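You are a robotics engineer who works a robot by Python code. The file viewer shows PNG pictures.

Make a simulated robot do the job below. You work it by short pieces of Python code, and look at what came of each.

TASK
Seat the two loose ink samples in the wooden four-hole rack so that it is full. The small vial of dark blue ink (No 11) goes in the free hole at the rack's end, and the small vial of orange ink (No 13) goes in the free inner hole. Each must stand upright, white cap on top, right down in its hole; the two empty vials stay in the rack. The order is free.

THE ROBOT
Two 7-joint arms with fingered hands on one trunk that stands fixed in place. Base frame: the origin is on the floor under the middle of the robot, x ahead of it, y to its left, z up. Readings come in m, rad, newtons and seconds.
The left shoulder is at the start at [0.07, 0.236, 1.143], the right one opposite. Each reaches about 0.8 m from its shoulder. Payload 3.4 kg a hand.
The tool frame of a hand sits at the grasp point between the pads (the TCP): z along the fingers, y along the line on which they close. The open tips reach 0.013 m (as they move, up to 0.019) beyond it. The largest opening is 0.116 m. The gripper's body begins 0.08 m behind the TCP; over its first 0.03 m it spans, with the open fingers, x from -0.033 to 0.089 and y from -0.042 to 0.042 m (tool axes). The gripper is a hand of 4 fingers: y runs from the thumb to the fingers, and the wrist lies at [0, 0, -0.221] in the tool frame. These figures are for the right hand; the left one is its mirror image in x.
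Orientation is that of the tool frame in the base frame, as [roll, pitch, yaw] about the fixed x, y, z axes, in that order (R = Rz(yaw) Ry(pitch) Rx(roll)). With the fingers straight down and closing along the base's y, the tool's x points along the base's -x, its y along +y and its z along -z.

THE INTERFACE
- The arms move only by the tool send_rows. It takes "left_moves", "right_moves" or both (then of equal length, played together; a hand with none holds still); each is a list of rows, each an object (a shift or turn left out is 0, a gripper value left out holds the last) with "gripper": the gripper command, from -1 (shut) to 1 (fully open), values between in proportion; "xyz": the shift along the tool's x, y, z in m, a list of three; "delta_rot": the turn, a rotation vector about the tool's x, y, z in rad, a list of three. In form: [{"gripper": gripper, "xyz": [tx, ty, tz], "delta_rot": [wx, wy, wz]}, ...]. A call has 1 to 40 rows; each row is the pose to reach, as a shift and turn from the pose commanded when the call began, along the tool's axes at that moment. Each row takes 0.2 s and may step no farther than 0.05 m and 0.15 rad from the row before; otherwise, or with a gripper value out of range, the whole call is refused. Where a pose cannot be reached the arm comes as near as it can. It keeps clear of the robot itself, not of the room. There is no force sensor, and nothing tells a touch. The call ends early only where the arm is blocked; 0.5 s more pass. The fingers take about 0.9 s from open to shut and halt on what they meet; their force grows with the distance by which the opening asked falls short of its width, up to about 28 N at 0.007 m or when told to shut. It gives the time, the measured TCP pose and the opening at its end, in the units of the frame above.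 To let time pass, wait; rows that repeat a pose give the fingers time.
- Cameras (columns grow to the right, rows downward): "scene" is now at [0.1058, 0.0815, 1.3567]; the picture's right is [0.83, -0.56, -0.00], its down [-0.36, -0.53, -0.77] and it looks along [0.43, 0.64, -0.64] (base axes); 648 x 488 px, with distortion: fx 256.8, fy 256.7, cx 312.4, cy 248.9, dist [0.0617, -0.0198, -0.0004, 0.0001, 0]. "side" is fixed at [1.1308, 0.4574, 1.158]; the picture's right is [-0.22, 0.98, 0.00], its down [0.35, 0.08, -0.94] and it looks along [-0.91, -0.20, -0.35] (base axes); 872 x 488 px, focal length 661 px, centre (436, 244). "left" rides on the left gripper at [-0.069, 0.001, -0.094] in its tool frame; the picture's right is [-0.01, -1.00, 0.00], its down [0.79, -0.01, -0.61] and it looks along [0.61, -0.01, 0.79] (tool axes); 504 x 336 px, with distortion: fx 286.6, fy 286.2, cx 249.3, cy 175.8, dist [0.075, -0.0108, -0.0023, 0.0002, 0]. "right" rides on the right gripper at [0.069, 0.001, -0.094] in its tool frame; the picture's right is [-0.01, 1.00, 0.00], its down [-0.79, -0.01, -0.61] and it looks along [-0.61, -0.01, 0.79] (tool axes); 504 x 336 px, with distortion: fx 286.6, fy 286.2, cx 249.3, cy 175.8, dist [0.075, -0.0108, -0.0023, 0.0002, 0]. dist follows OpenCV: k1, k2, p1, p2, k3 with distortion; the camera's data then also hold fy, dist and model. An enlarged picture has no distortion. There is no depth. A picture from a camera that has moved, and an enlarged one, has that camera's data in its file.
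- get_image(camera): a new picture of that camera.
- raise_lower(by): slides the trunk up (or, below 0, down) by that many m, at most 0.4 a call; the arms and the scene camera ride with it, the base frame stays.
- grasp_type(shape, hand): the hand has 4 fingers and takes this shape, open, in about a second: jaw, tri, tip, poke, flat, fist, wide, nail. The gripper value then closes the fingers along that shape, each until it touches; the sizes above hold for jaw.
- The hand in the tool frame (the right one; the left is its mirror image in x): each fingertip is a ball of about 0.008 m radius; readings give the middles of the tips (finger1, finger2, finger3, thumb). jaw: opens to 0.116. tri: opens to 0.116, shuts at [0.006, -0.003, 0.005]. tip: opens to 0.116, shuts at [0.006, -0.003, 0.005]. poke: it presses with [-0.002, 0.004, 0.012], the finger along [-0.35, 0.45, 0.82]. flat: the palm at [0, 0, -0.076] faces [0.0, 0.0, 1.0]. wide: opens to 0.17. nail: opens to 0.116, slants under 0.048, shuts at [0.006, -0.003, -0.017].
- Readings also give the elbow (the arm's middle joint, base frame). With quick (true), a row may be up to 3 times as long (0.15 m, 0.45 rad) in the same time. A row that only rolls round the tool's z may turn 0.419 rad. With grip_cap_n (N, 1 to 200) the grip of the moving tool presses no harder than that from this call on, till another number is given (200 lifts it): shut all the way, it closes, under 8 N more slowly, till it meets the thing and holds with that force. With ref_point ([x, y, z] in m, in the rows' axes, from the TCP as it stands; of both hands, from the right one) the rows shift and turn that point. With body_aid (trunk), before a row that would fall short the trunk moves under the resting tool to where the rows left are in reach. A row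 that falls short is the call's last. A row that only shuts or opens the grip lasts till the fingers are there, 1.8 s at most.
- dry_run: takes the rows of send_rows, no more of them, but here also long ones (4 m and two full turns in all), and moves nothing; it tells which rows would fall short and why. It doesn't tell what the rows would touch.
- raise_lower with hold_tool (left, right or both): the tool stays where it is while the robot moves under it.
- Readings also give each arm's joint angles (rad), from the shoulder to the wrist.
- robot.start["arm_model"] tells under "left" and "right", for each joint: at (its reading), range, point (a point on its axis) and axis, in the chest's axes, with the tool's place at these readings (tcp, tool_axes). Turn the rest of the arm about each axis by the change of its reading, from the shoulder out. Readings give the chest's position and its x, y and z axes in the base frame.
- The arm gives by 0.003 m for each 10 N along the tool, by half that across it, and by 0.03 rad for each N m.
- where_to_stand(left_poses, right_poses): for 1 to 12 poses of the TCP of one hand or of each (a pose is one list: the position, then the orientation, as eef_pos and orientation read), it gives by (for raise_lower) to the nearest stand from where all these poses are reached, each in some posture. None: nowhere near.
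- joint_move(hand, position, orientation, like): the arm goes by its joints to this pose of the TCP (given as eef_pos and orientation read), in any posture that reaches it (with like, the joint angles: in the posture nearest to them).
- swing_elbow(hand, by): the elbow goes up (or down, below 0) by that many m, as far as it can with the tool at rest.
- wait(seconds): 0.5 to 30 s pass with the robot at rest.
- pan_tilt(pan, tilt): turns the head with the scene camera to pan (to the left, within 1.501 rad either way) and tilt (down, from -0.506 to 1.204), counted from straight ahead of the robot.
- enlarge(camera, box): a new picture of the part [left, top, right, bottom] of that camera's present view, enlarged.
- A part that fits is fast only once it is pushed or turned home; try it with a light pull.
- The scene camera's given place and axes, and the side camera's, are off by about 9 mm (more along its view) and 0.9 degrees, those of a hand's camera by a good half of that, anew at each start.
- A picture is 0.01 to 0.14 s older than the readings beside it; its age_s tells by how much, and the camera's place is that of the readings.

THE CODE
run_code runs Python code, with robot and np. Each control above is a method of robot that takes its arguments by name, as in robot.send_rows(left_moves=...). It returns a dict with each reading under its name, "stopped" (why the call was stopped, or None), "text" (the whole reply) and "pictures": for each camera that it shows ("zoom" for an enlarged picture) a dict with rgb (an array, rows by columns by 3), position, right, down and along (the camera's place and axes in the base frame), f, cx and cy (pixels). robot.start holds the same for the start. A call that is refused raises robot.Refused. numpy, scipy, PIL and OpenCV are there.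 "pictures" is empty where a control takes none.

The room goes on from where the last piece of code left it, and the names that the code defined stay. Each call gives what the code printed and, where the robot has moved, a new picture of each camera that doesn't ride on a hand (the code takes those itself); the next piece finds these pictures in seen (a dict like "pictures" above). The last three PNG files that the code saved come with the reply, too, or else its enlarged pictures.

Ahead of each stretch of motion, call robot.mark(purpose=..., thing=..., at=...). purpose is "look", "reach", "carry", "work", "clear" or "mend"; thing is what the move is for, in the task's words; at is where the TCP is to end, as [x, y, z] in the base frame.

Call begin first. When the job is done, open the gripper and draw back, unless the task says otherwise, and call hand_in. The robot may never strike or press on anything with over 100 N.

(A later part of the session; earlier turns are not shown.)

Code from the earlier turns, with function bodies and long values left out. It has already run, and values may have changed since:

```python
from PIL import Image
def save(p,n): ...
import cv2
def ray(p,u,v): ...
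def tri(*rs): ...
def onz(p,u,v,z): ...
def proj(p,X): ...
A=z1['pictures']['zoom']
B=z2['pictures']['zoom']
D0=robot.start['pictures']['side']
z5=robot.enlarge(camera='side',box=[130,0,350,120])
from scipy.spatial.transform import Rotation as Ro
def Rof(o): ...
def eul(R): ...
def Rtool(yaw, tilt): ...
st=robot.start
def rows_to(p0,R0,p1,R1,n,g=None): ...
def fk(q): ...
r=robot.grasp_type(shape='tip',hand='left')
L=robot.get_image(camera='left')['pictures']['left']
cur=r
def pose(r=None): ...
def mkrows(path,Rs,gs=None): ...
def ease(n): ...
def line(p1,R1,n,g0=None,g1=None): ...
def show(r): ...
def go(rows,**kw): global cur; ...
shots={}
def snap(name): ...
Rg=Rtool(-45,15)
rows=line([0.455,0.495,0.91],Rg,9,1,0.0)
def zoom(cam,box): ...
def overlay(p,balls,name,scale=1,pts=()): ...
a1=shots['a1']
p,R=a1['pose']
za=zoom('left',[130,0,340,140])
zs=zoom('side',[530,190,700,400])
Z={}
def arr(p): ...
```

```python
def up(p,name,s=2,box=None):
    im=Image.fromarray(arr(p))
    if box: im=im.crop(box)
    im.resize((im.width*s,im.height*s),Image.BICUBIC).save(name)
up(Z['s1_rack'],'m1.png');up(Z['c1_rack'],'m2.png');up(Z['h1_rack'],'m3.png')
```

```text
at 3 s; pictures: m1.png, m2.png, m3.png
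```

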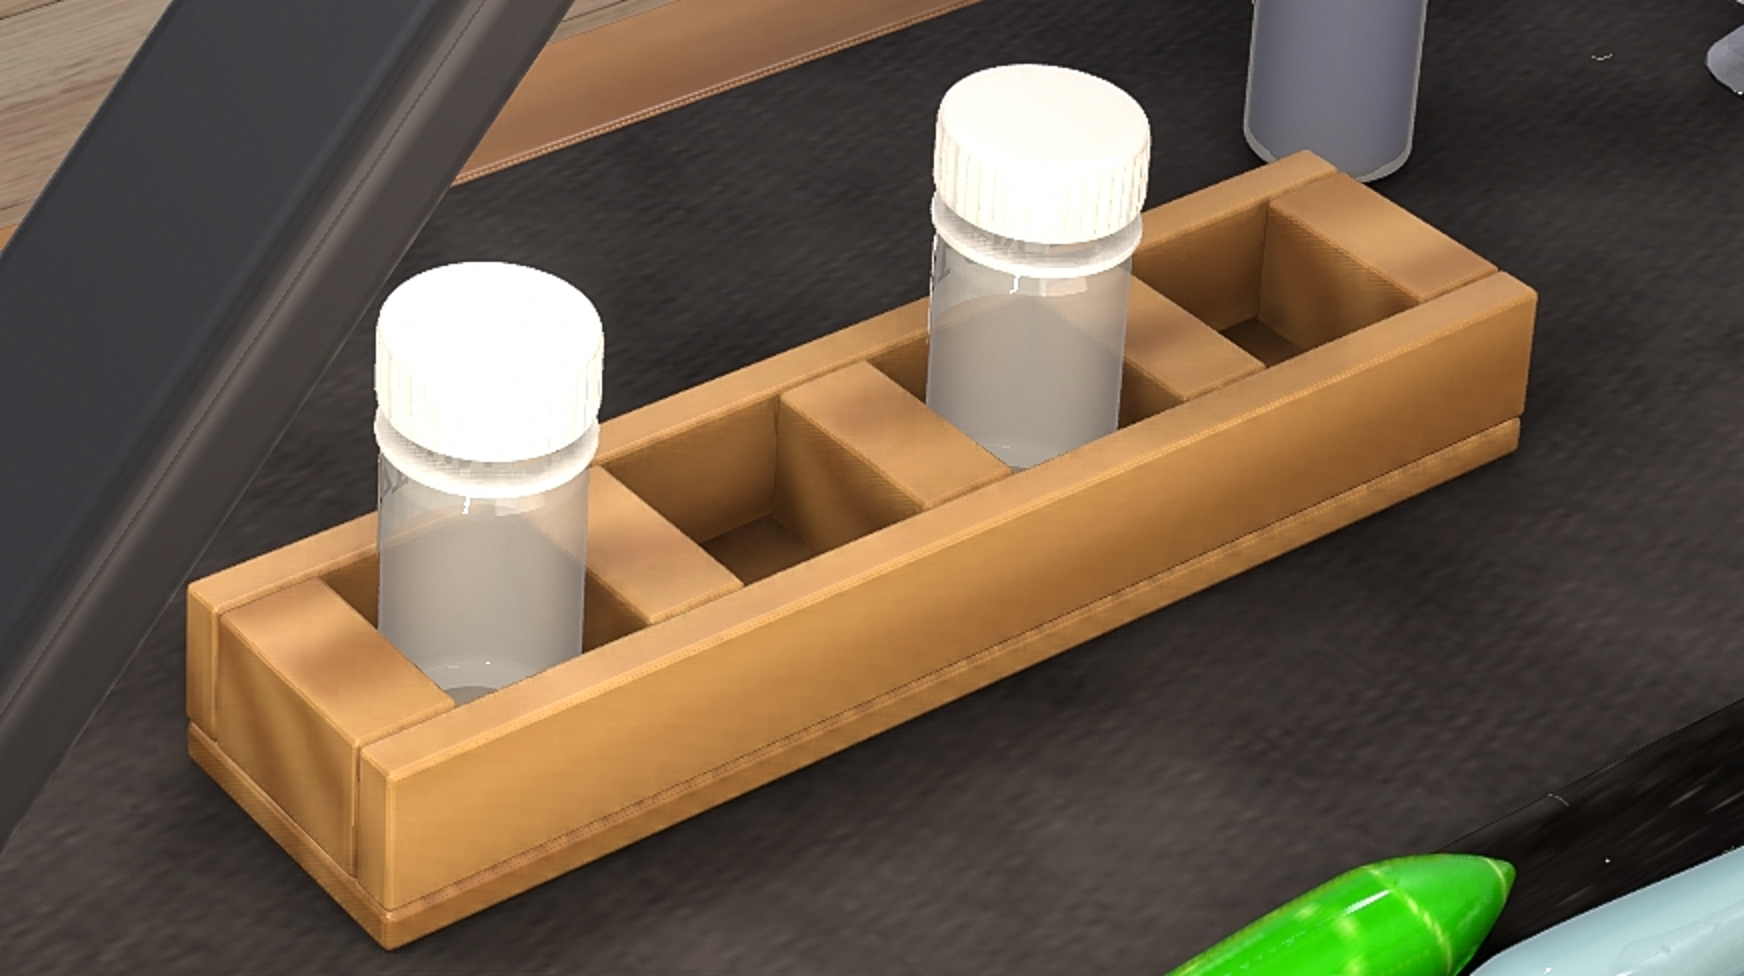

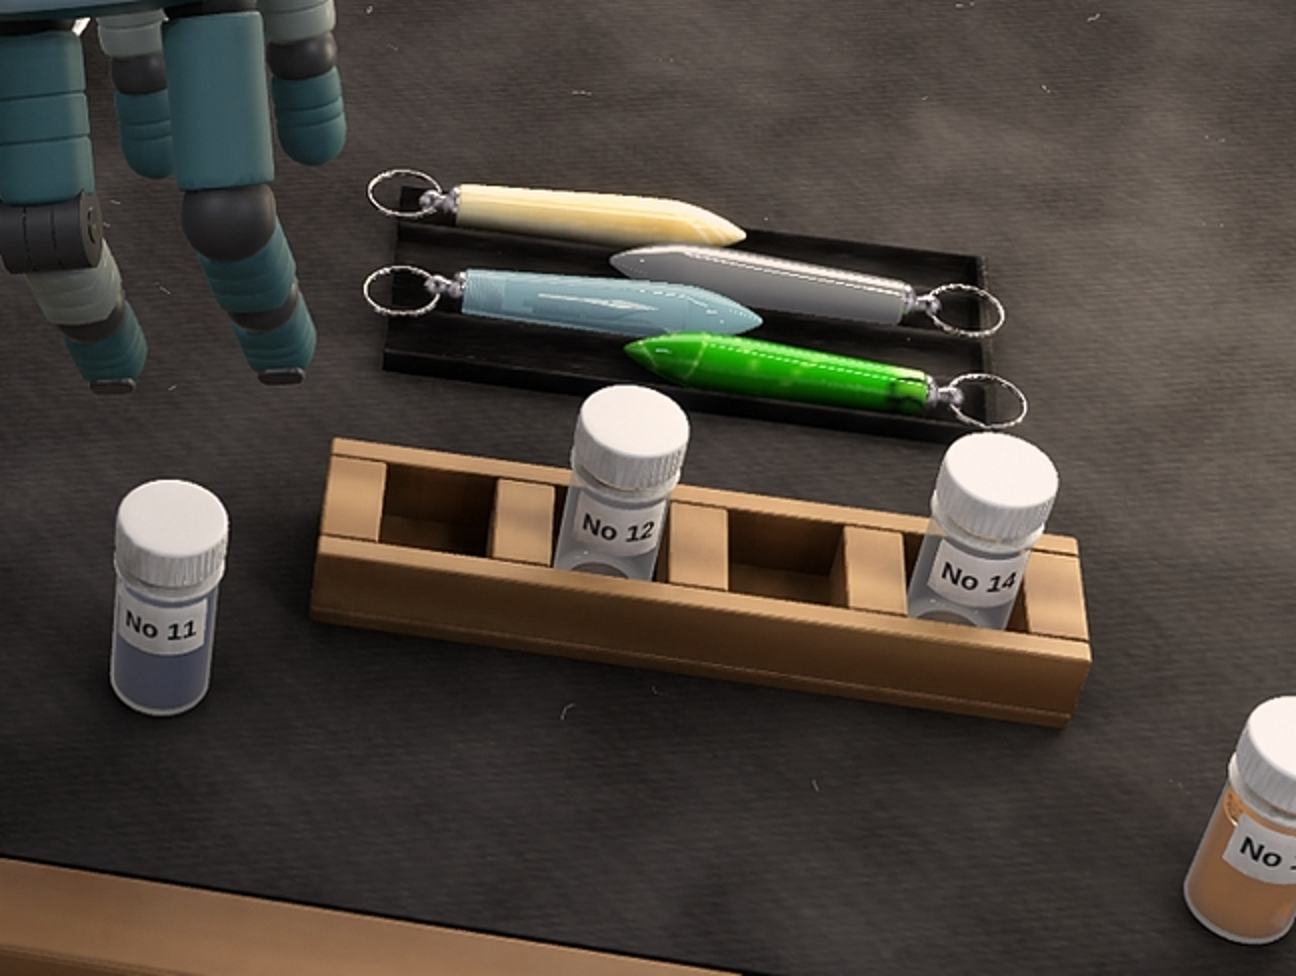

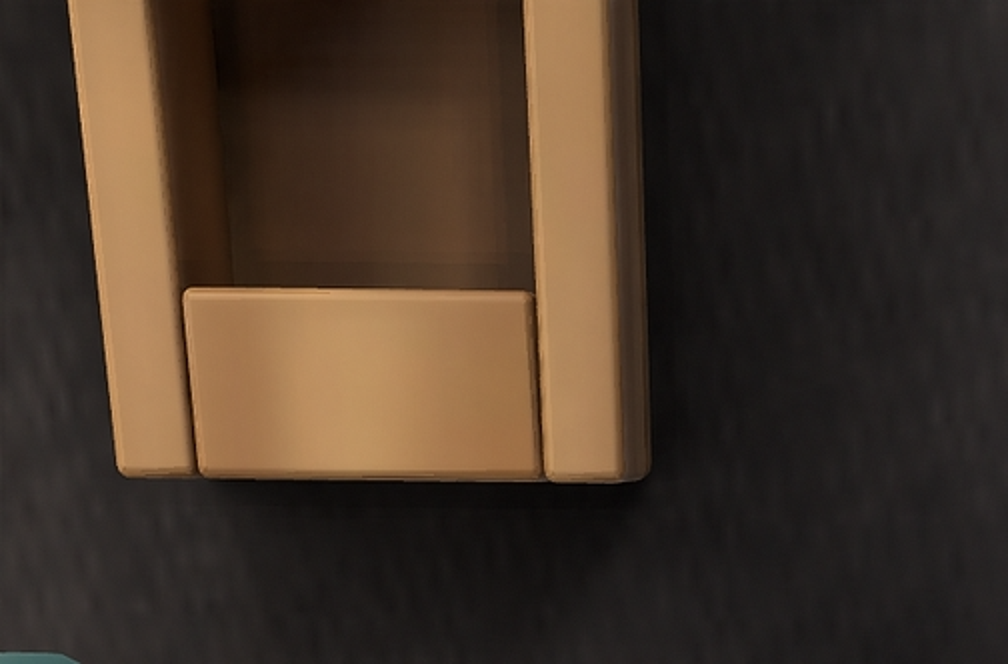

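```python
from scipy.optimize import least_squares
def nrm(p,u,v):
    if p.get('dist') is not None:
        K=np.array([[p['f'],0,p['cx']],[0,p.get('fy',p['f']),p['cy']],[0,0,1]])
        x,y=cv2.undistortPoints(np.array([[[u,v]]],float),K,np.array(p['dist']))[0,0]
    else: x,y=(u-p['cx'])/p['f'],(v-p['cy'])/p['f']
    d=np.array([x,y,1.]);return d/np.linalg.norm(d)
def camR(p):
    M=np.array([p['right'],p['down'],p['along']]).T;U,_,V=np.linalg.svd(M);return U@V
def teal_edge(p,c,a0,a1,rmin,rmax,n=10):
    im=cv2.GaussianBlur(arr(p).astype(float),(0,0),1.0);t=(im[...,1]+im[...,2])/2-im[...,0]
    from scipy.ndimage import map_coordinates
    out=[]
    for a in np.radians(np.linspace(a0,a1,n)):
        rr=np.arange(rmin,rmax,0.25);uu=c[0]+rr*np.cos(a);vv=c[1]-rr*np.sin(a)
        s=map_coordinates(t,[vv,uu],order=1);g=np.gradient(s);k=np.argmin(g);out.append((uu[k],vv[k]))
    return out
OB=[]  # (cam, pic, dir, kind, data, sigma)
def add(cam,p,uv,kind,data,sig,s=1):
    u,v=(uv[0]+.5)/s-.5,(uv[1]+.5)/s-.5
    OB.append((cam,np.array(p['position']),camR(p),nrm(p,u,v),kind,data,sig))
def addtip(cam,p,i,c,a0,a1,r0,r1,sig=0.0006):
    pp,RR=p['pose'];e=teal_edge(p,c,a0,a1,r0,r1)
    for uv in e: add(cam,p,uv,'ball',pp+RR@p['tips'][i],sig)
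    return e
addtip('h',Z['h1_t0'],0,(245,180),-30,100,100,150)
addtip('h',Z['h1_t1'],1,(265,165),-25,95,80,125)
addtip('h',Z['h1_t2'],2,(245,172),85,205,80,125)
addtip('h',Z['h1_t3'],3,(255,172),80,210,100,150)
addtip('s',Z['s1_tips'],3,(175,207),-110,10,35,55)
addtip('s',Z['s1_tips'],2,(311,220),-110,10,35,55)
addtip('s',Z['s1_tips'],0,(474,335),150,250,35,55)
addtip('s',Z['s1_tips'],1,(611,344),150,250,35,55)
addtip('c',Z['c1_rack'],0,(155,65),-180,0,12,25,0.001)
addtip('c',Z['c1_rack'],1,(77,71),-180,-90,12,25,0.001)
pr,Rr=np.array(st['right_eef_pos']),Rof(st['right_orientation'])
for i,uv in zip((2,3,1,0),[(167,362),(243,344),(617,381),(665,362)]):
    add('s',z5['pictures']['zoom'],uv,'pt',pr+Rr@np.array(st['right_fingertips'][i]),0.0012)
# rack corners: ('o',sa,sb,bottom) outer ; ('h',i,sa,sb) hole
side={('o',1,-1,0):(187,584),('o',1,1,0):(388,776),('o',-1,-1,0):(1307,149),('o',-1,1,0):(1538,292),('o',1,1,1):(389,951),('o',1,-1,1):(188,752),('o',-1,1,1):(1519,447),
('h',0,-1,-1):(1268,202),('h',0,-1,1):(1422,300),('h',0,1,1):(1266,368),('h',1,-1,1):(1185,400),('h',1,1,1):(1013,472),('h',1,1,-1):(866,360),
('h',2,-1,-1):(779,396),('h',2,-1,1):(925,509),('h',2,1,1):(745,585),('h',2,1,-1):(600,464),('h',3,-1,1):(650,624),('h',3,1,1):(456,705),('h',3,1,-1):(318,577)}
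scn={('o',-1,1,0):(333,438),('o',-1,-1,0):(317,553),('o',1,1,0):(1077,537),('o',1,-1,0):(1091,660),('o',-1,-1,1):(310,619),('o',1,-1,1):(1067,727),
('h',0,-1,1):(386,463),('h',0,-1,-1):(379,543),('h',0,1,1):(497,478),('h',0,1,-1):(492,558),('h',1,-1,1):(555,486),('h',1,-1,-1):(552,566),('h',1,1,1):(670,501),('h',1,1,-1):(670,583),
('h',2,-1,1):(728,509),('h',2,-1,-1):(729,591),('h',2,1,1):(843,525),('h',2,1,-1):(848,608),('h',3,-1,1):(903,533),('h',3,-1,-1):(908,616),('h',3,1,-1):(1029,633)}
hnd={('o',-1,1,0):(117,476),('o',-1,-1,0):(623,481),('h',0,-1,1):(181,287),('h',0,-1,-1):(536,291)}
for k,uv in side.items(): add('s',Z['s1_rack'],uv,'rack',k,0.0005,2)
for k,uv in scn.items(): add('c',Z['c1_rack'],uv,'rack',k,0.0006,2)
for k,uv in hnd.items(): add('h',Z['h1_rack'],uv,'rack',k,0.0004,2)
# cap tops
add('h',za,(294,272.5),'f','cap11',0.0004);add('c',Z['c1_rack'],(173,519),'f','cap11',0.0006,2);add('s',zs,(389.5,298),'f','cap11',0.0006)
add('s',Z['s1_rack'],(1044,122),'f','cap12',0.0006,2);add('c',Z['c1_rack'],(633,422),'f','cap12',0.0006,2)
add('s',Z['s1_rack'],(490,326),'f','cap14',0.0006,2);add('c',Z['c1_rack'],(1000,471),'f','cap14',0.0006,2)
add('s',B,(131,219),'f','cap13',0.0008);add('c',A,(572,289),'f','cap13',0.0008)
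F0={'cap11':[0.46,0.49,0.83],'cap12':[0.572,0.45,0.835],'cap14':[0.633,0.3875,0.835],'cap13':[0.63,0.294,0.83]}
def rackpt(rk,k):
    cx,cy,zt,yaw,Pp,H,L,W,Ht=rk;a=np.array([np.cos(yaw),np.sin(yaw),0]);b=np.array([-np.sin(yaw),np.cos(yaw),0]);c=np.array([cx,cy,zt])
    if k[0]=='o': return c+a*k[1]*L/2+b*k[2]*W/2-np.array([0,0,Ht*k[3]])
    return c+a*((k[1]-1.5)*Pp+k[2]*H/2)+b*k[3]*H/2
CI={'h':0,'s':6,'c':12}
def res(x,keys,det=False):
    out=[];dR={c:Ro.from_rotvec(x[i+3:i+6]).as_matrix() for c,i in CI.items()};lab=[]
    for cam,o,Rc,d,kind,data,sig in OB:
        i=CI[cam];oo=o+Rc@x[i:i+3];Rr_=Rc@dR[cam];dd=Rr_@d
        if kind=='ball': e=[np.linalg.norm(np.cross(data-oo,dd))-x[27]]
        else:
            X=data if kind=='pt' else rackpt(x[18:27],data) if kind=='rack' else x[28+3*keys.index(data):31+3*keys.index(data)]
            c=Rr_.T@(X-oo);e=(c-d*c[2]/d[2])[:2]
        out+=[a/sig for a in e];lab.append((cam,kind,data if kind in('rack','f') else '',np.round(np.array(e)*1000,2)))
    for c,i in CI.items():
        st_,sr=(0.004,0.006) if c=='h' else (0.007,0.01)
        out+=list(x[i:i+3]/st_)+list(x[i+3:i+6]/sr)
    out.append((x[27]-0.008)/0.0003)
    return lab if det else np.array(out)
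def solve(verbose=False):
    global X,keys,F,rk
    keys=list(F0);x0=np.r_[np.zeros(18),[0.588,0.435,0.796,-0.79,0.0436,0.029,0.188,0.04,0.026],0.008,np.concatenate([F0[k] for k in keys])]
    s=least_squares(res,x0,args=(keys,),x_scale=0.001,loss='soft_l1',f_scale=2);X=s.x
    sd=np.sqrt(np.diag(np.linalg.inv(s.jac.T@s.jac)))
    print('cost',s.cost,len(s.fun))
    for c,i in CI.items(): print(c,X[i:i+6],sd[i:i+6])
    rk=X[18:27];print('rack',rk,sd[18:27],'r',X[27])
    F={k:X[28+3*j:31+3*j] for j,k in enumerate(keys)}
    for j,k in enumerate(keys): print(k,F[k],sd[28+3*j:31+3*j])
    for i in range(4): print('hole',i,rackpt(rk,('h',i,0,0)))
    if verbose:
        for l in res(X,keys,True):
            if np.abs(l[3]).max()>0.6: print(l)
def fix(p,cam):
    q=dict(p);i=CI[cam];Rc=camR(p);q['position']=np.array(p['position'])+Rc@X[i:i+3];M=Rc@Ro.from_rotvec(X[i+3:i+6]).as_matrix();q['right'],q['down'],q['along']=M.T;return q
solve(True)
p,R=a1['pose'];overlay(fix(a1,'h'),[(p+R@t,0.008) for t in a1['tips']],'o1.png',2)
overlay(fix(Z['s1_tips'],'s'),[(p+R@t,0.008) for t in a1['tips']],'o2.png',1)
overlay(fix(Z['c1_tips'],'c'),[(p+R@t,0.008) for t in a1['tips']],'o3.png',2)
```

```text
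cost 18.665757404679542 235
h [ 0.0032  0.0068  0.0059 -0.005   0.0025 -0.0008] [0.0005 0.0005 0.0006 0.0036 0.0037 0.0027]
s [ 0.0014 -0.001   0.0014 -0.0053  0.0081 -0.0033] [0.0027 0.0024 0.0011 0.0033 0.0035 0.0013]
c [-0.0047  0.0042  0.005  -0.0097 -0.0036 -0.0018] [0.0036 0.0037 0.0029 0.0048 0.005  0.003 ]
rack [ 0.578   0.4378  0.7851 -0.786   0.0439  0.0293  0.1899  0.0434  0.0246] [0.0005 0.0004 0.0005 0.0037 0.0002 0.0002 0.0006 0.0003 0.0003] r 0.007841612782510263
cap11 [0.4507 0.4944 0.8186] [0.0005 0.0004 0.0007]
cap12 [0.5624 0.4534 0.8241] [0.0008 0.0006 0.0007]
cap14 [0.6243 0.3909 0.8242] [0.0009 0.0008 0.0007]
cap13 [0.6198 0.2963 0.8188] [0.0012 0.001  0.0009]
hole 0 [0.5315 0.4844 0.7851]
hole 1 [0.5625 0.4534 0.7851]
hole 2 [0.5936 0.4223 0.7851]
hole 3 [0.6246 0.3913 0.7851]
('s', 'pt', '', array([-0.79,  0.23]))
('s', 'pt', '', array([3.85, 0.68]))
at 3 s; pictures: o1.png, o2.png, o3.png
```

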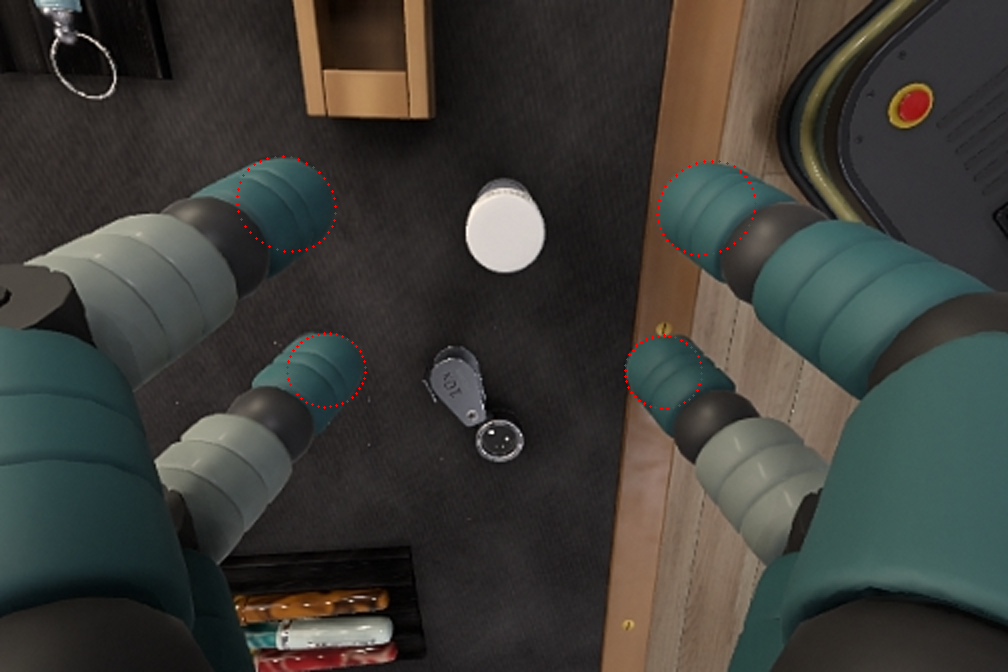

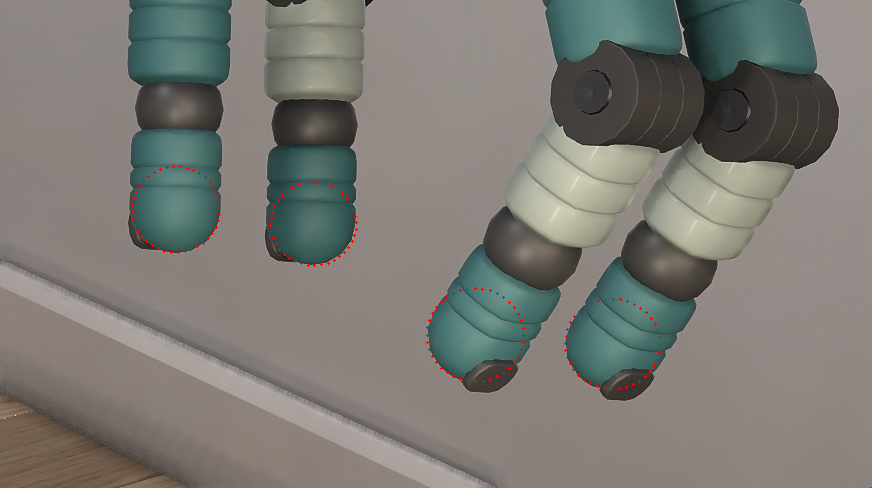

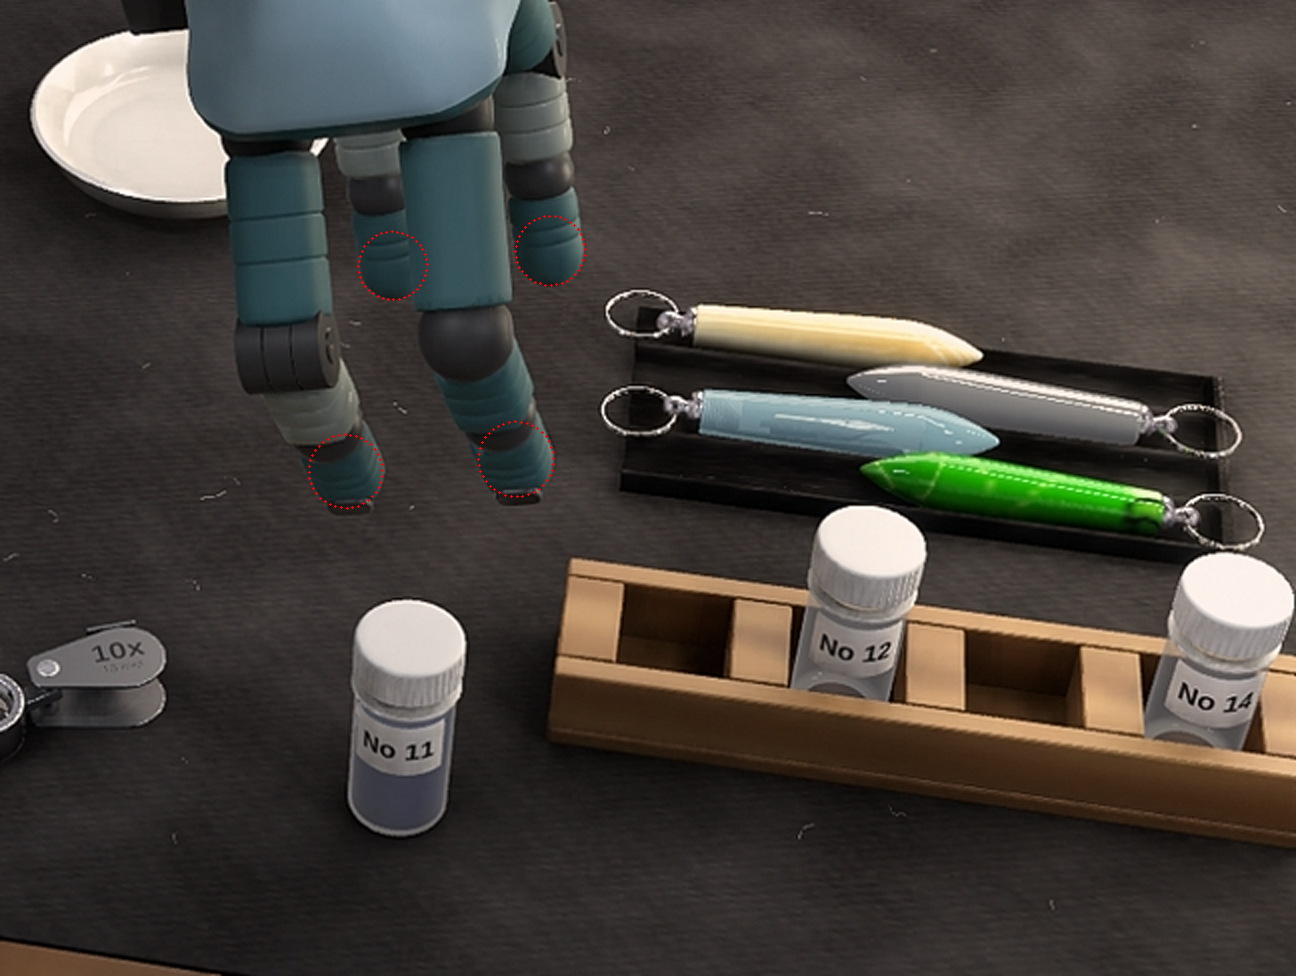

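```python
Rg=Rtool(-45,35)
PIN=np.array([0.0186,0,0.0045])
def pinpos(r=None):
    p,R=pose(r);return p+R@PIN
def pinpath(way,ns,R1,gs=None,rot_n=None):
    # Catmull-like smooth path of the pinch point through way points
    from scipy.interpolate import PchipInterpolator
    p0,R0=pose();W=np.array([pinpos()]+[np.array(w,float) for w in way]);T=np.r_[0,np.cumsum(ns)]
    f=PchipInterpolator(T,W);n=T[-1];rv=Ro.from_matrix(R0.T@R1).as_rotvec();m=rot_n or n
    s=np.r_[ease(m),np.ones(n-m)];Rs=[R0@Ro.from_rotvec(rv*a).as_matrix() for a in s]
    return mkrows([f(k+1)-Rs[k]@PIN for k in range(n)],Rs,gs)
def gcmd(w): return w/0.058-1
g11=F['cap11']-[0,0,0.0065];g13=F['cap13']-[0,0,0.0065]
h0=rackpt(rk,('h',0,0,0));h2=rackpt(rk,('h',2,0,0))
up_=np.array([0,0,1.])
test=pinpath([g11,g11+.05*up_,np.r_[h0[:2],0.86],np.r_[h0[:2],0.817],np.r_[h0[:2],0.87],g13+.06*up_,g13,g13+.07*up_,np.r_[h2[:2],0.885],np.r_[h2[:2],0.817]],[5,3,3,3,3,7,3,3,5,3],Rg,rot_n=5)
print(robot.dry_run(left_moves=test)['text'])
robot.mark(purpose='reach',thing='small vial of dark blue ink (No 11)',at=(g11-Rg@PIN).tolist())
rows=pinpath([g11+[0,0,0.03],g11],[4,3],Rg,gs=np.linspace(0,gcmd(0.044),8)[1:],rot_n=5)
go(rows);print(pinpos(),g11)
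a2=snap('a2')
zs2=zoom('side',[520,270,670,380]);save(zs2,'zs.png')
zc2=zoom('scene',[300,225,408,306]);save(zc2,'zc.png')
```

```text
every row is in reach
left fingertips at the last pose, as now bent (base frame): [[0.64, 0.425, 0.84], [0.618, 0.447, 0.818], [0.566, 0.395, 0.818], [0.588, 0.373, 0.84]]
stopped None
time_s 6.0
left_eef_pos [0.4587, 0.483, 0.8286]
left_orientation [-3.141, 0.605, 2.352]
left_gripper_width 0.0435
left_fingertips [[-0.0185, 0.0288, 0.0044], [0.0188, 0.0287, 0.0036], [0.0186, -0.03, 0.0039], [-0.0183, -0.0299, 0.0056]]
left_joint angles [0.229, 1.585, -0.651, 1.471, -0.876, 0.853, -2.833]
left_elbow [0.0947, 0.5123, 1.1334]
chest position [0.0024, 0.0025, 1.1428]
[0.4497 0.492  0.8143] [0.4507 0.4944 0.8121]
at 6 s; pictures: scene, side, a2.png, zs.png, zc.png
```

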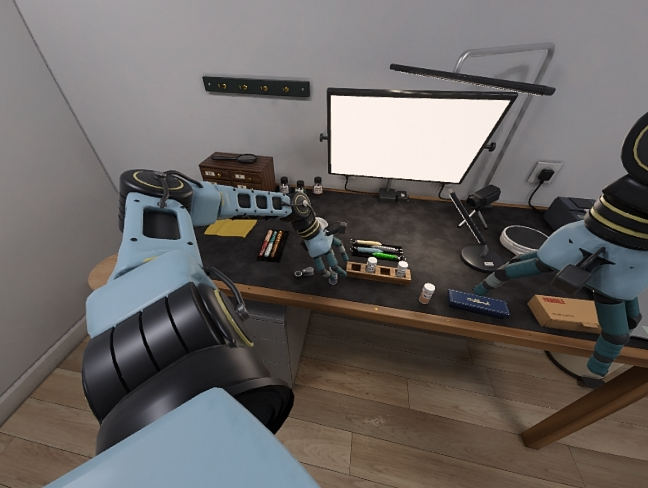

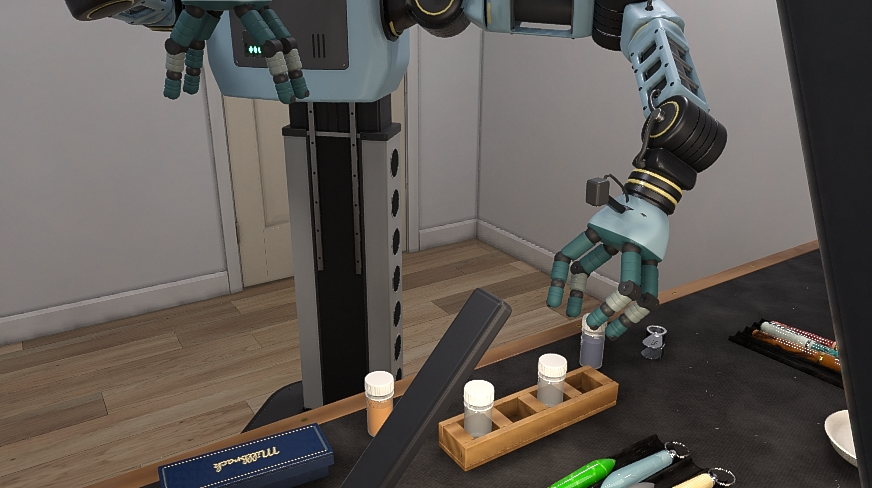

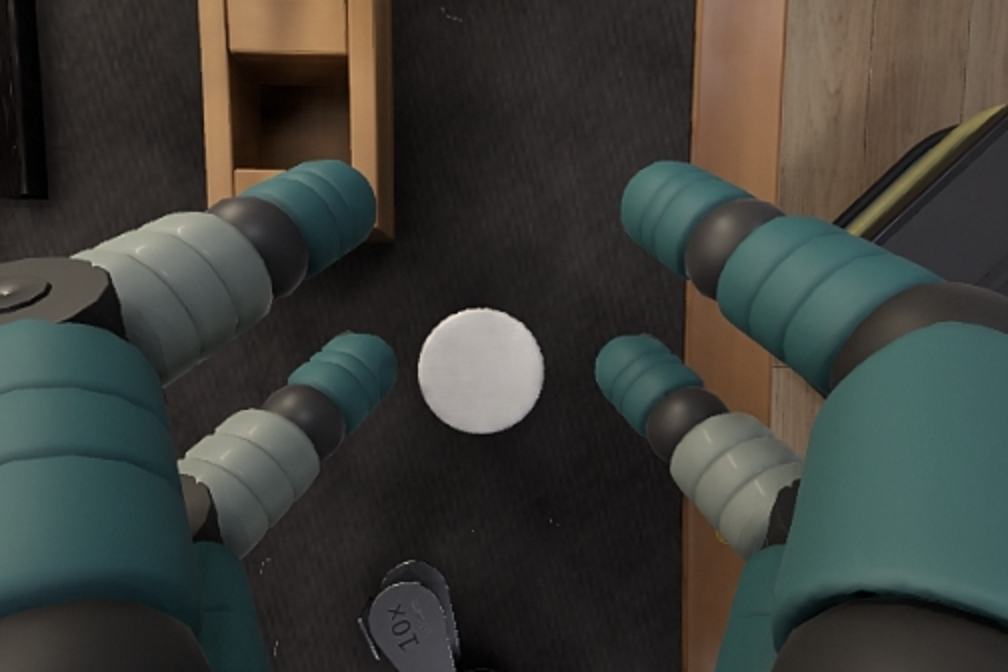

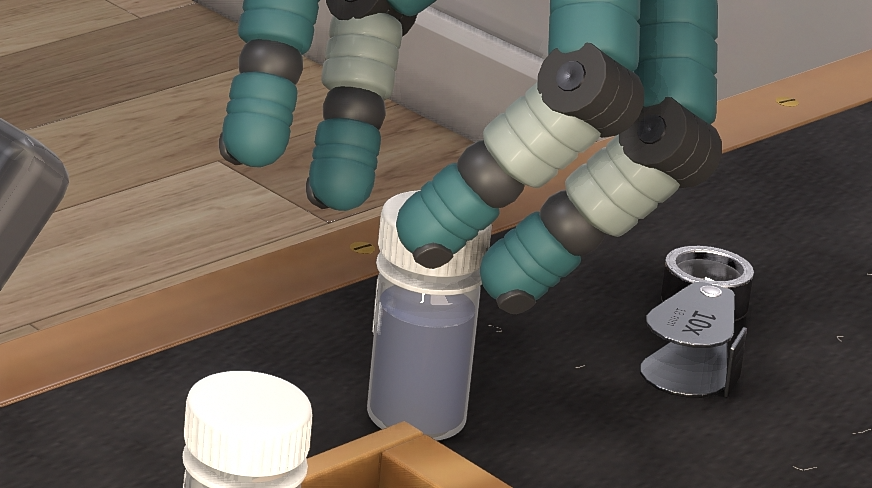

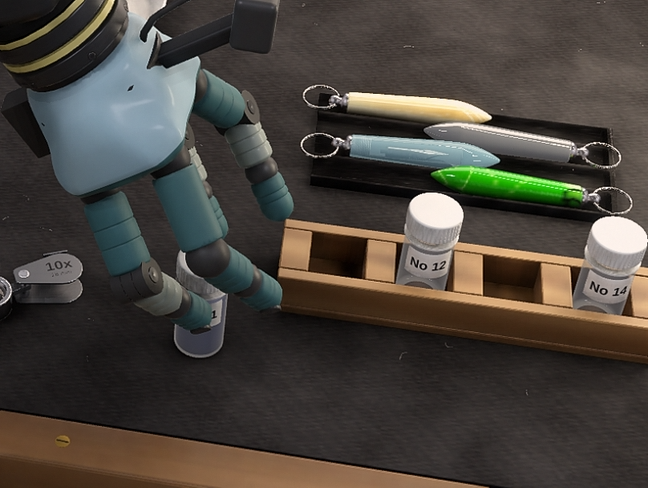

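```python
def capfit(p,c,r0,r1,angs=None):
    from scipy.ndimage import map_coordinates
    im=cv2.GaussianBlur(arr(p).astype(float).min(2),(0,0),0.7);out=[]
    for a in np.radians(np.arange(0,360,10) if angs is None else angs):
        rr=np.arange(r0,r1,0.1);uu=c[0]+rr*np.cos(a);vv=c[1]-rr*np.sin(a)
        g=np.gradient(map_coordinates(im,[vv,uu],order=1));k=np.argmin(g);out.append((uu[k],vv[k]))
    return out
def circ_on_z(p,e,z):
    Q=np.array([onz(p,u,v,z)[:2] for u,v in e]);m=Q.mean(0)
    s=least_squares(lambda x:np.linalg.norm(Q-x[:2],axis=1)-x[2],[*m,0.013],loss='soft_l1',f_scale=0.0002);return s.x,np.std(s.fun)
g=robot.get_image(camera='left');print(g['text']);print(g['pictures']['left']['position'],a2['position'])
fa=fix(a2,'h');print(circ_on_z(fa,capfit(a2,(240,185),24,38),0.8175))
p,R=a2['pose'];T=[p+R@t for t in a2['tips']];print('mid',(T[1]+T[2])/2)
overlay(fa,[(t,0.008) for t in T],'o1.png',3,pts=[rackpt(rk,('h',0,a,b)) for a in(-1,1) for b in(-1,1)])
overlay(fix(zs2,'s'),[(t,0.008) for t in T],'o2.png',1,pts=[rackpt(rk,('h',0,a,b)) for a in(-1,1) for b in(-1,1)])
```

```text
taken
[0.4618 0.4815 0.9459] [0.4618 0.4815 0.9459]
(array([0.4494, 0.4937, 0.0135]), np.float64(9.102791144723631e-05))
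mid [0.4489 0.4919 0.8149]
at 6 s; pictures: o1.png, o2.png
```

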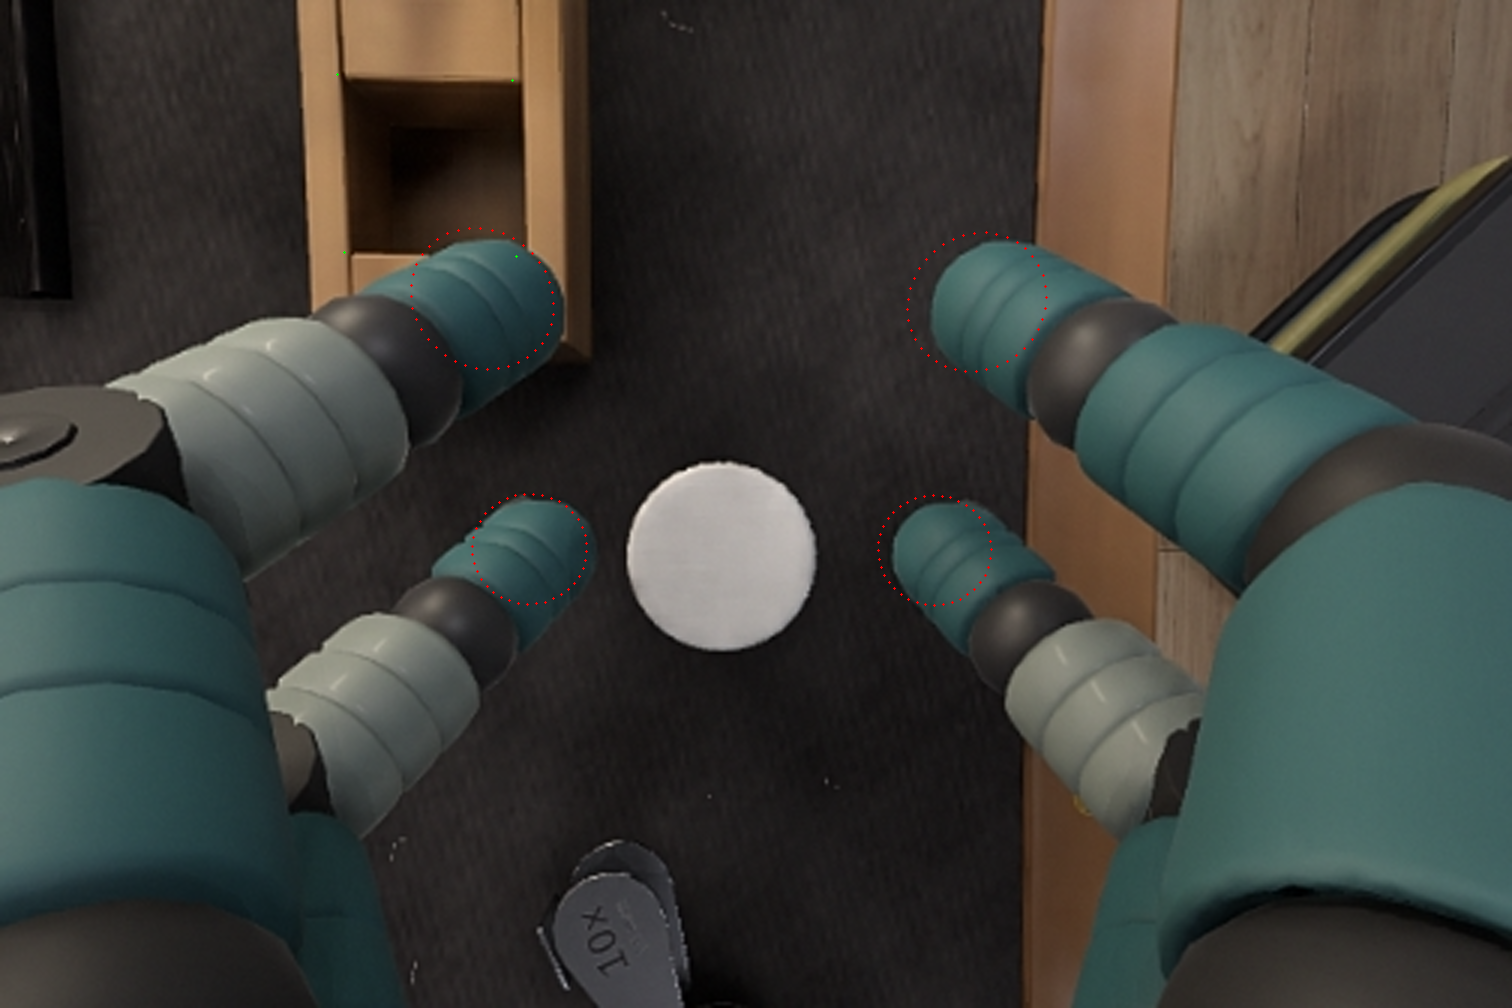

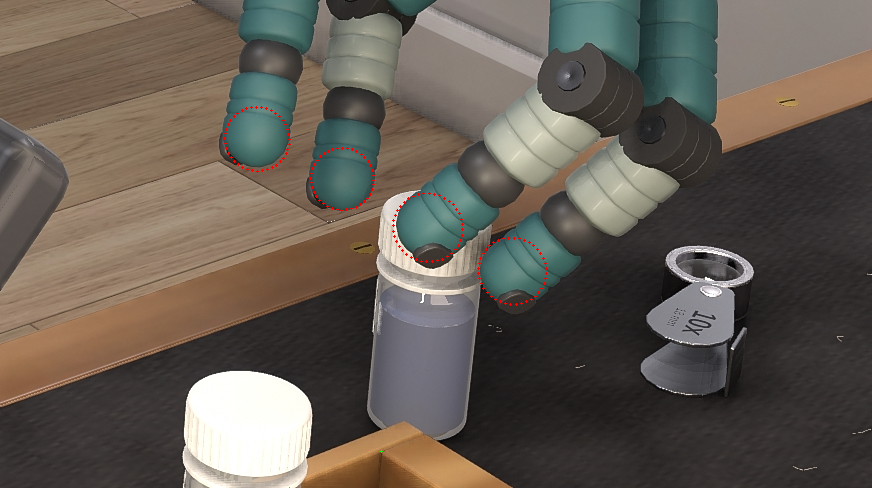

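```python
for nm,q,ps in (('st',st['pictures']['left'],pose(st)),('L',L,pose(r)),('a1',a1,a1['pose']),('a2',a2,a2['pose'])):
    p,R=ps;print(nm,R.T@(q['position']-p),Ro.from_matrix(R.T@camR(q)).as_rotvec())
for nm,q in (('a1',a1),):
    pass
def fkerr(r):
    t,Rt,_=fk(r['left_joint angles']);C=np.array(r['chest axes']).T
    p,R=pose(r);return np.array(r['chest position'])+C@t-p,Ro.from_matrix(C@Rt@R.T).as_rotvec()
for q in (st,r,cur): print(fkerr(q))
```

```text
st [-0.0713 -0.     -0.0943] [-0.5121  0.5153 -1.5154]
L [-0.0694 -0.0007 -0.0937] [-0.5098  0.5137 -1.5178]
a1 [-0.0709  0.0036 -0.0935] [-0.5084  0.5152 -1.5159]
a2 [-0.0694  0.0011 -0.0946] [-0.5092  0.5109 -1.5195]
(array([-0.0021, -0.0021,  0.0015]), array([ 0.001 ,  0.    , -0.0001]))
(array([-0.002 , -0.0029,  0.0007]), array([ 0.003 ,  0.0006, -0.    ]))
(array([-0.0012, -0.0006,  0.0025]), array([ 0.0022, -0.005 ,  0.0017]))
at 6 s; pictures: none, as the robot has not moved
```

```python
CT=np.array([-0.0695,0.001,-0.094]);CR=Ro.from_rotvec([-0.510,0.514,-1.517]).as_matrix()
SC=(np.array(Z['c1_rack']['position']),camR(Z['c1_rack']));SD=(np.array(D0['position']),camR(D0))
VW={'a1':a1['pose'],'a2':a2['pose']}
O2=[]
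p1,R1=a1['pose']
for cam,o,Rc,d,kind,data,sig in OB:
    if kind=='ball': data=R1.T@(data-p1)
    O2.append((cam,'a1',d,kind,data,sig))
def add(cam,p,uv,kind,data,sig,s=1,view=None):
    u,v=(uv[0]+.5)/s-.5,(uv[1]+.5)/s-.5
    O2.append((cam,view,nrm(p,u,v),kind,data,sig))
def addtip(cam,p,view,i,c,a0,a1_,r0,r1,sig=0.0008):
    for uv in teal_edge(p,c,a0,a1_,r0,r1): add(cam,p,uv,'ball',np.array(p['tips'][i]),sig,1,view)
addtip('h',a2,'a2',0,(164,103),-30,100,17,30);addtip('h',a2,'a2',1,(180,185),-25,95,13,24)
addtip('h',a2,'a2',2,(316,186),85,205,13,24);addtip('h',a2,'a2',3,(333,103),80,210,17,30)
addtip('s',zs2,'a2',3,(256,134),-100,10,24,40);addtip('s',zs2,'a2',2,(342,178),-100,10,24,40);addtip('s',zs2,'a2',1,(514,270),130,215,24,40)
c,_=circ_on_z(fa,capfit(a2,(240,185),24,38),0.8175);add('h',a2,proj(fa,[c[0],c[1],0.8175]),'f','cap11',0.0003,1,'a2')
for k,uv in {('h',0,1,1):(344,79),('h',0,1,-1):(521,82),('h',0,-1,1):(351,253)}.items(): add('h',a2,uv,'rack',k,0.0005,3,'a2')
def unpack(x):
    nf=len(keys);V={}
    for j,(k,(p,R)) in enumerate(VW.items()):
        w=x[28+3*nf+6*j:34+3*nf+6*j];V[k]=(p+w[:3],Ro.from_rotvec(w[3:]).as_matrix()@R)
    C={c:(o+Rc@x[CI[c]:CI[c]+3],Rc@Ro.from_rotvec(x[CI[c]+3:CI[c]+6]).as_matrix()) for c,(o,Rc) in (('h',(CT,CR)),('s',SD),('c',SC))}
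    return V,C
def res(x,det=False):
    V,C=unpack(x);out=[];lab=[]
    for cam,view,d,kind,data,sig in O2:
        oo,Rc=C[cam]
        if cam=='h': p,R=V[view];oo,Rc=p+R@oo,R@Rc
        if kind=='ball':
            p,R=V[view];v=Rc.T@(p+R@data-oo);e=[np.sqrt(max(v@v-(v@d)**2,0))-x[27]]
        else:
            Xw=data if kind=='pt' else rackpt(x[18:27],data) if kind=='rack' else x[28+3*keys.index(data):31+3*keys.index(data)]
            c=Rc.T@(Xw-oo);e=(c-d*c[2]/d[2])[:2]
        out+=[a/sig for a in e]
        if det: lab.append((cam,view,kind,data if kind in('rack','f') else '',np.round(np.array(e)*1000,2)))
    for c,i in CI.items():
        st_,sr=(0.004,0.006) if c=='h' else (0.007,0.01)
        out+=list(x[i:i+3]/st_)+list(x[i+3:i+6]/sr)
    out.append((x[27]-0.008)/0.0003)
    out+=list((x[28+3*len(keys):].reshape(-1,6)/np.array([.0006]*3+[.002]*3)).ravel())
    return lab if det else np.array(out)
def solve(verbose=False):
    global X,keys,F,rk,VV,CC
    keys=list(F0);x0=np.r_[X[:28],np.concatenate([F.get(k,F0[k]) for k in keys]),np.zeros(6*len(VW))]
    s=least_squares(res,x0,x_scale=0.001,loss='soft_l1',f_scale=2);X=s.x
    sd=np.sqrt(np.diag(np.linalg.inv(s.jac.T@s.jac)))
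    print('cost',s.cost,len(s.fun))
    for c,i in CI.items(): print(c,X[i:i+6],sd[i:i+6])
    rk=X[18:27];print('rack',rk,'r',X[27])
    F={k:X[28+3*j:31+3*j] for j,k in enumerate(keys)}
    for j,k in enumerate(keys): print(k,F[k],sd[28+3*j:31+3*j])
    for i in range(4): print('hole',i,rackpt(rk,('h',i,0,0)))
    print(X[28+3*len(keys):].reshape(-1,6));VV,CC=unpack(X)
    if verbose:
        for l in res(X,True):
            if np.abs(l[4]).max()>0.7: print(l)
def fix(p,cam,ps=None):
    q=dict(p);o,M=CC[cam]
    if cam=='h': pp,R=ps or p['pose'];o,M=pp+R@o,R@M
    q['position']=o;q['right'],q['down'],q['along']=M.T;return q
solve(True)
p,R=VV['a2'];T=[p+R@t for t in a2['tips']];print('mid',(T[1]+T[2])/2, T[1],T[2])
print(circ_on_z(fix(a2,'h',VV['a2']),capfit(a2,(240,185),24,38),0.8175))
overlay(fix(a2,'h',VV['a2']),[(t,0.008) for t in T],'o1.png',2,pts=[rackpt(rk,('h',0,a,b)) for a in(-1,1) for b in(-1,1)])
```

```text
cost 31.38270743945209 325
h [ 0.001   0.0061  0.0056 -0.0019  0.0024 -0.0017] [0.0005 0.0005 0.0005 0.0035 0.0035 0.0024]
s [ 0.003  -0.0002  0.0015 -0.0043  0.006  -0.0035] [0.0025 0.0024 0.0012 0.0032 0.0032 0.0014]
c [-0.0042  0.0042  0.0068 -0.0096 -0.0035 -0.0031] [0.0035 0.0036 0.0028 0.0048 0.0048 0.0028]
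rack [ 0.5786  0.4381  0.7854 -0.7842  0.0438  0.0292  0.1896  0.0434  0.0245] r 0.0077511171460314205
cap11 [0.4513 0.4943 0.8188] [0.0005 0.0005 0.0007]
cap12 [0.5629 0.4537 0.8243] [0.0008 0.0007 0.0007]
cap14 [0.6248 0.3914 0.8243] [0.0009 0.0008 0.0008]
cap13 [0.6205 0.2967 0.819 ] [0.0012 0.001  0.0009]
hole 0 [0.532  0.4845 0.7854]
hole 1 [0.563  0.4536 0.7854]
hole 2 [0.5941 0.4226 0.7854]
hole 3 [0.6251 0.3917 0.7854]
[[ 0.0004  0.     -0.0001 -0.0006  0.0001 -0.0001]
 [-0.0004  0.0002  0.     -0.0003 -0.0003 -0.    ]]
('s', 'a1', 'pt', '', array([3.82, 0.54]))
('h', 'a2', 'ball', '', array([-0.99]))
('h', 'a2', 'ball', '', array([-0.76]))
('h', 'a2', 'ball', '', array([-0.76]))
('h', 'a2', 'ball', '', array([-0.71]))
('h', 'a2', 'ball', '', array([-0.72]))
('s', 'a2', 'ball', '', array([0.76]))
mid [0.4485 0.4922 0.8149] [0.4692 0.5129 0.8149] [0.4277 0.4714 0.8148]
(array([0.4514, 0.4944, 0.0135]), np.float64(9.104284146640777e-05))
at 6 s; pictures: o1.png
```

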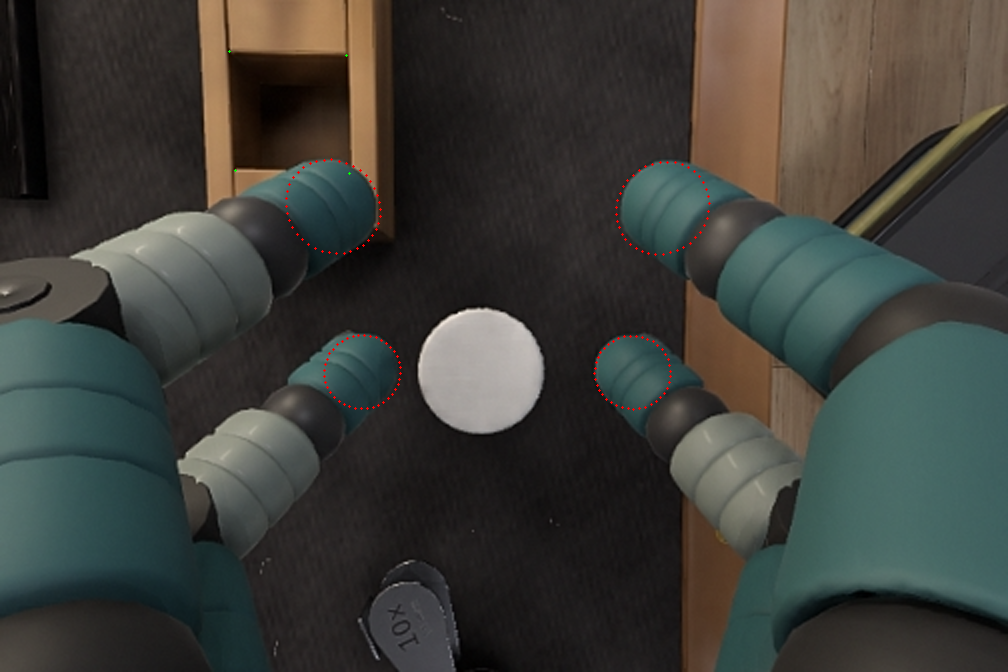

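```python
p,R=VV['a2'];tgt=np.array([0.4513,0.4943,0.8124]);dlt=tgt-(p+R@PIN);print(dlt)
d=(R.T@dlt)
rows=[dict(xyz=(d*a).tolist(),gripper=gcmd(w)) for a,w in ((0.7,0.041),(1,0.036),(1,0.030),(1,0.025),(1,0.020),(1,0.020))]
go(rows,grip_cap_n=12);print(pinpos())
a3=snap('a3')
zs3=zoom('side',[520,270,670,380]);save(zs3,'zs.png')
zc3=zoom('scene',[300,225,408,306]);save(zc3,'zc.png')
```

```text
[ 0.002   0.002  -0.0019]
stopped None
time_s 8.8
left_eef_pos [0.4606, 0.4866, 0.8273]
left_orientation [-3.141, 0.605, 2.352]
left_gripper_width 0.019
left_fingertips [[-0.0185, 0.0179, 0.0037], [0.0191, 0.0196, 0.0058], [0.02, -0.0196, 0.0056], [-0.0184, -0.0175, 0.0048]]
left_joint angles [0.234, 1.566, -0.644, 1.449, -0.892, 0.867, -2.834]
left_elbow [0.0969, 0.5105, 1.1334]
chest position [0.0023, 0.0025, 1.1428]
[0.4516 0.4956 0.813 ]
at 9 s; pictures: scene, side, a3.png, zs.png, zc.png
```

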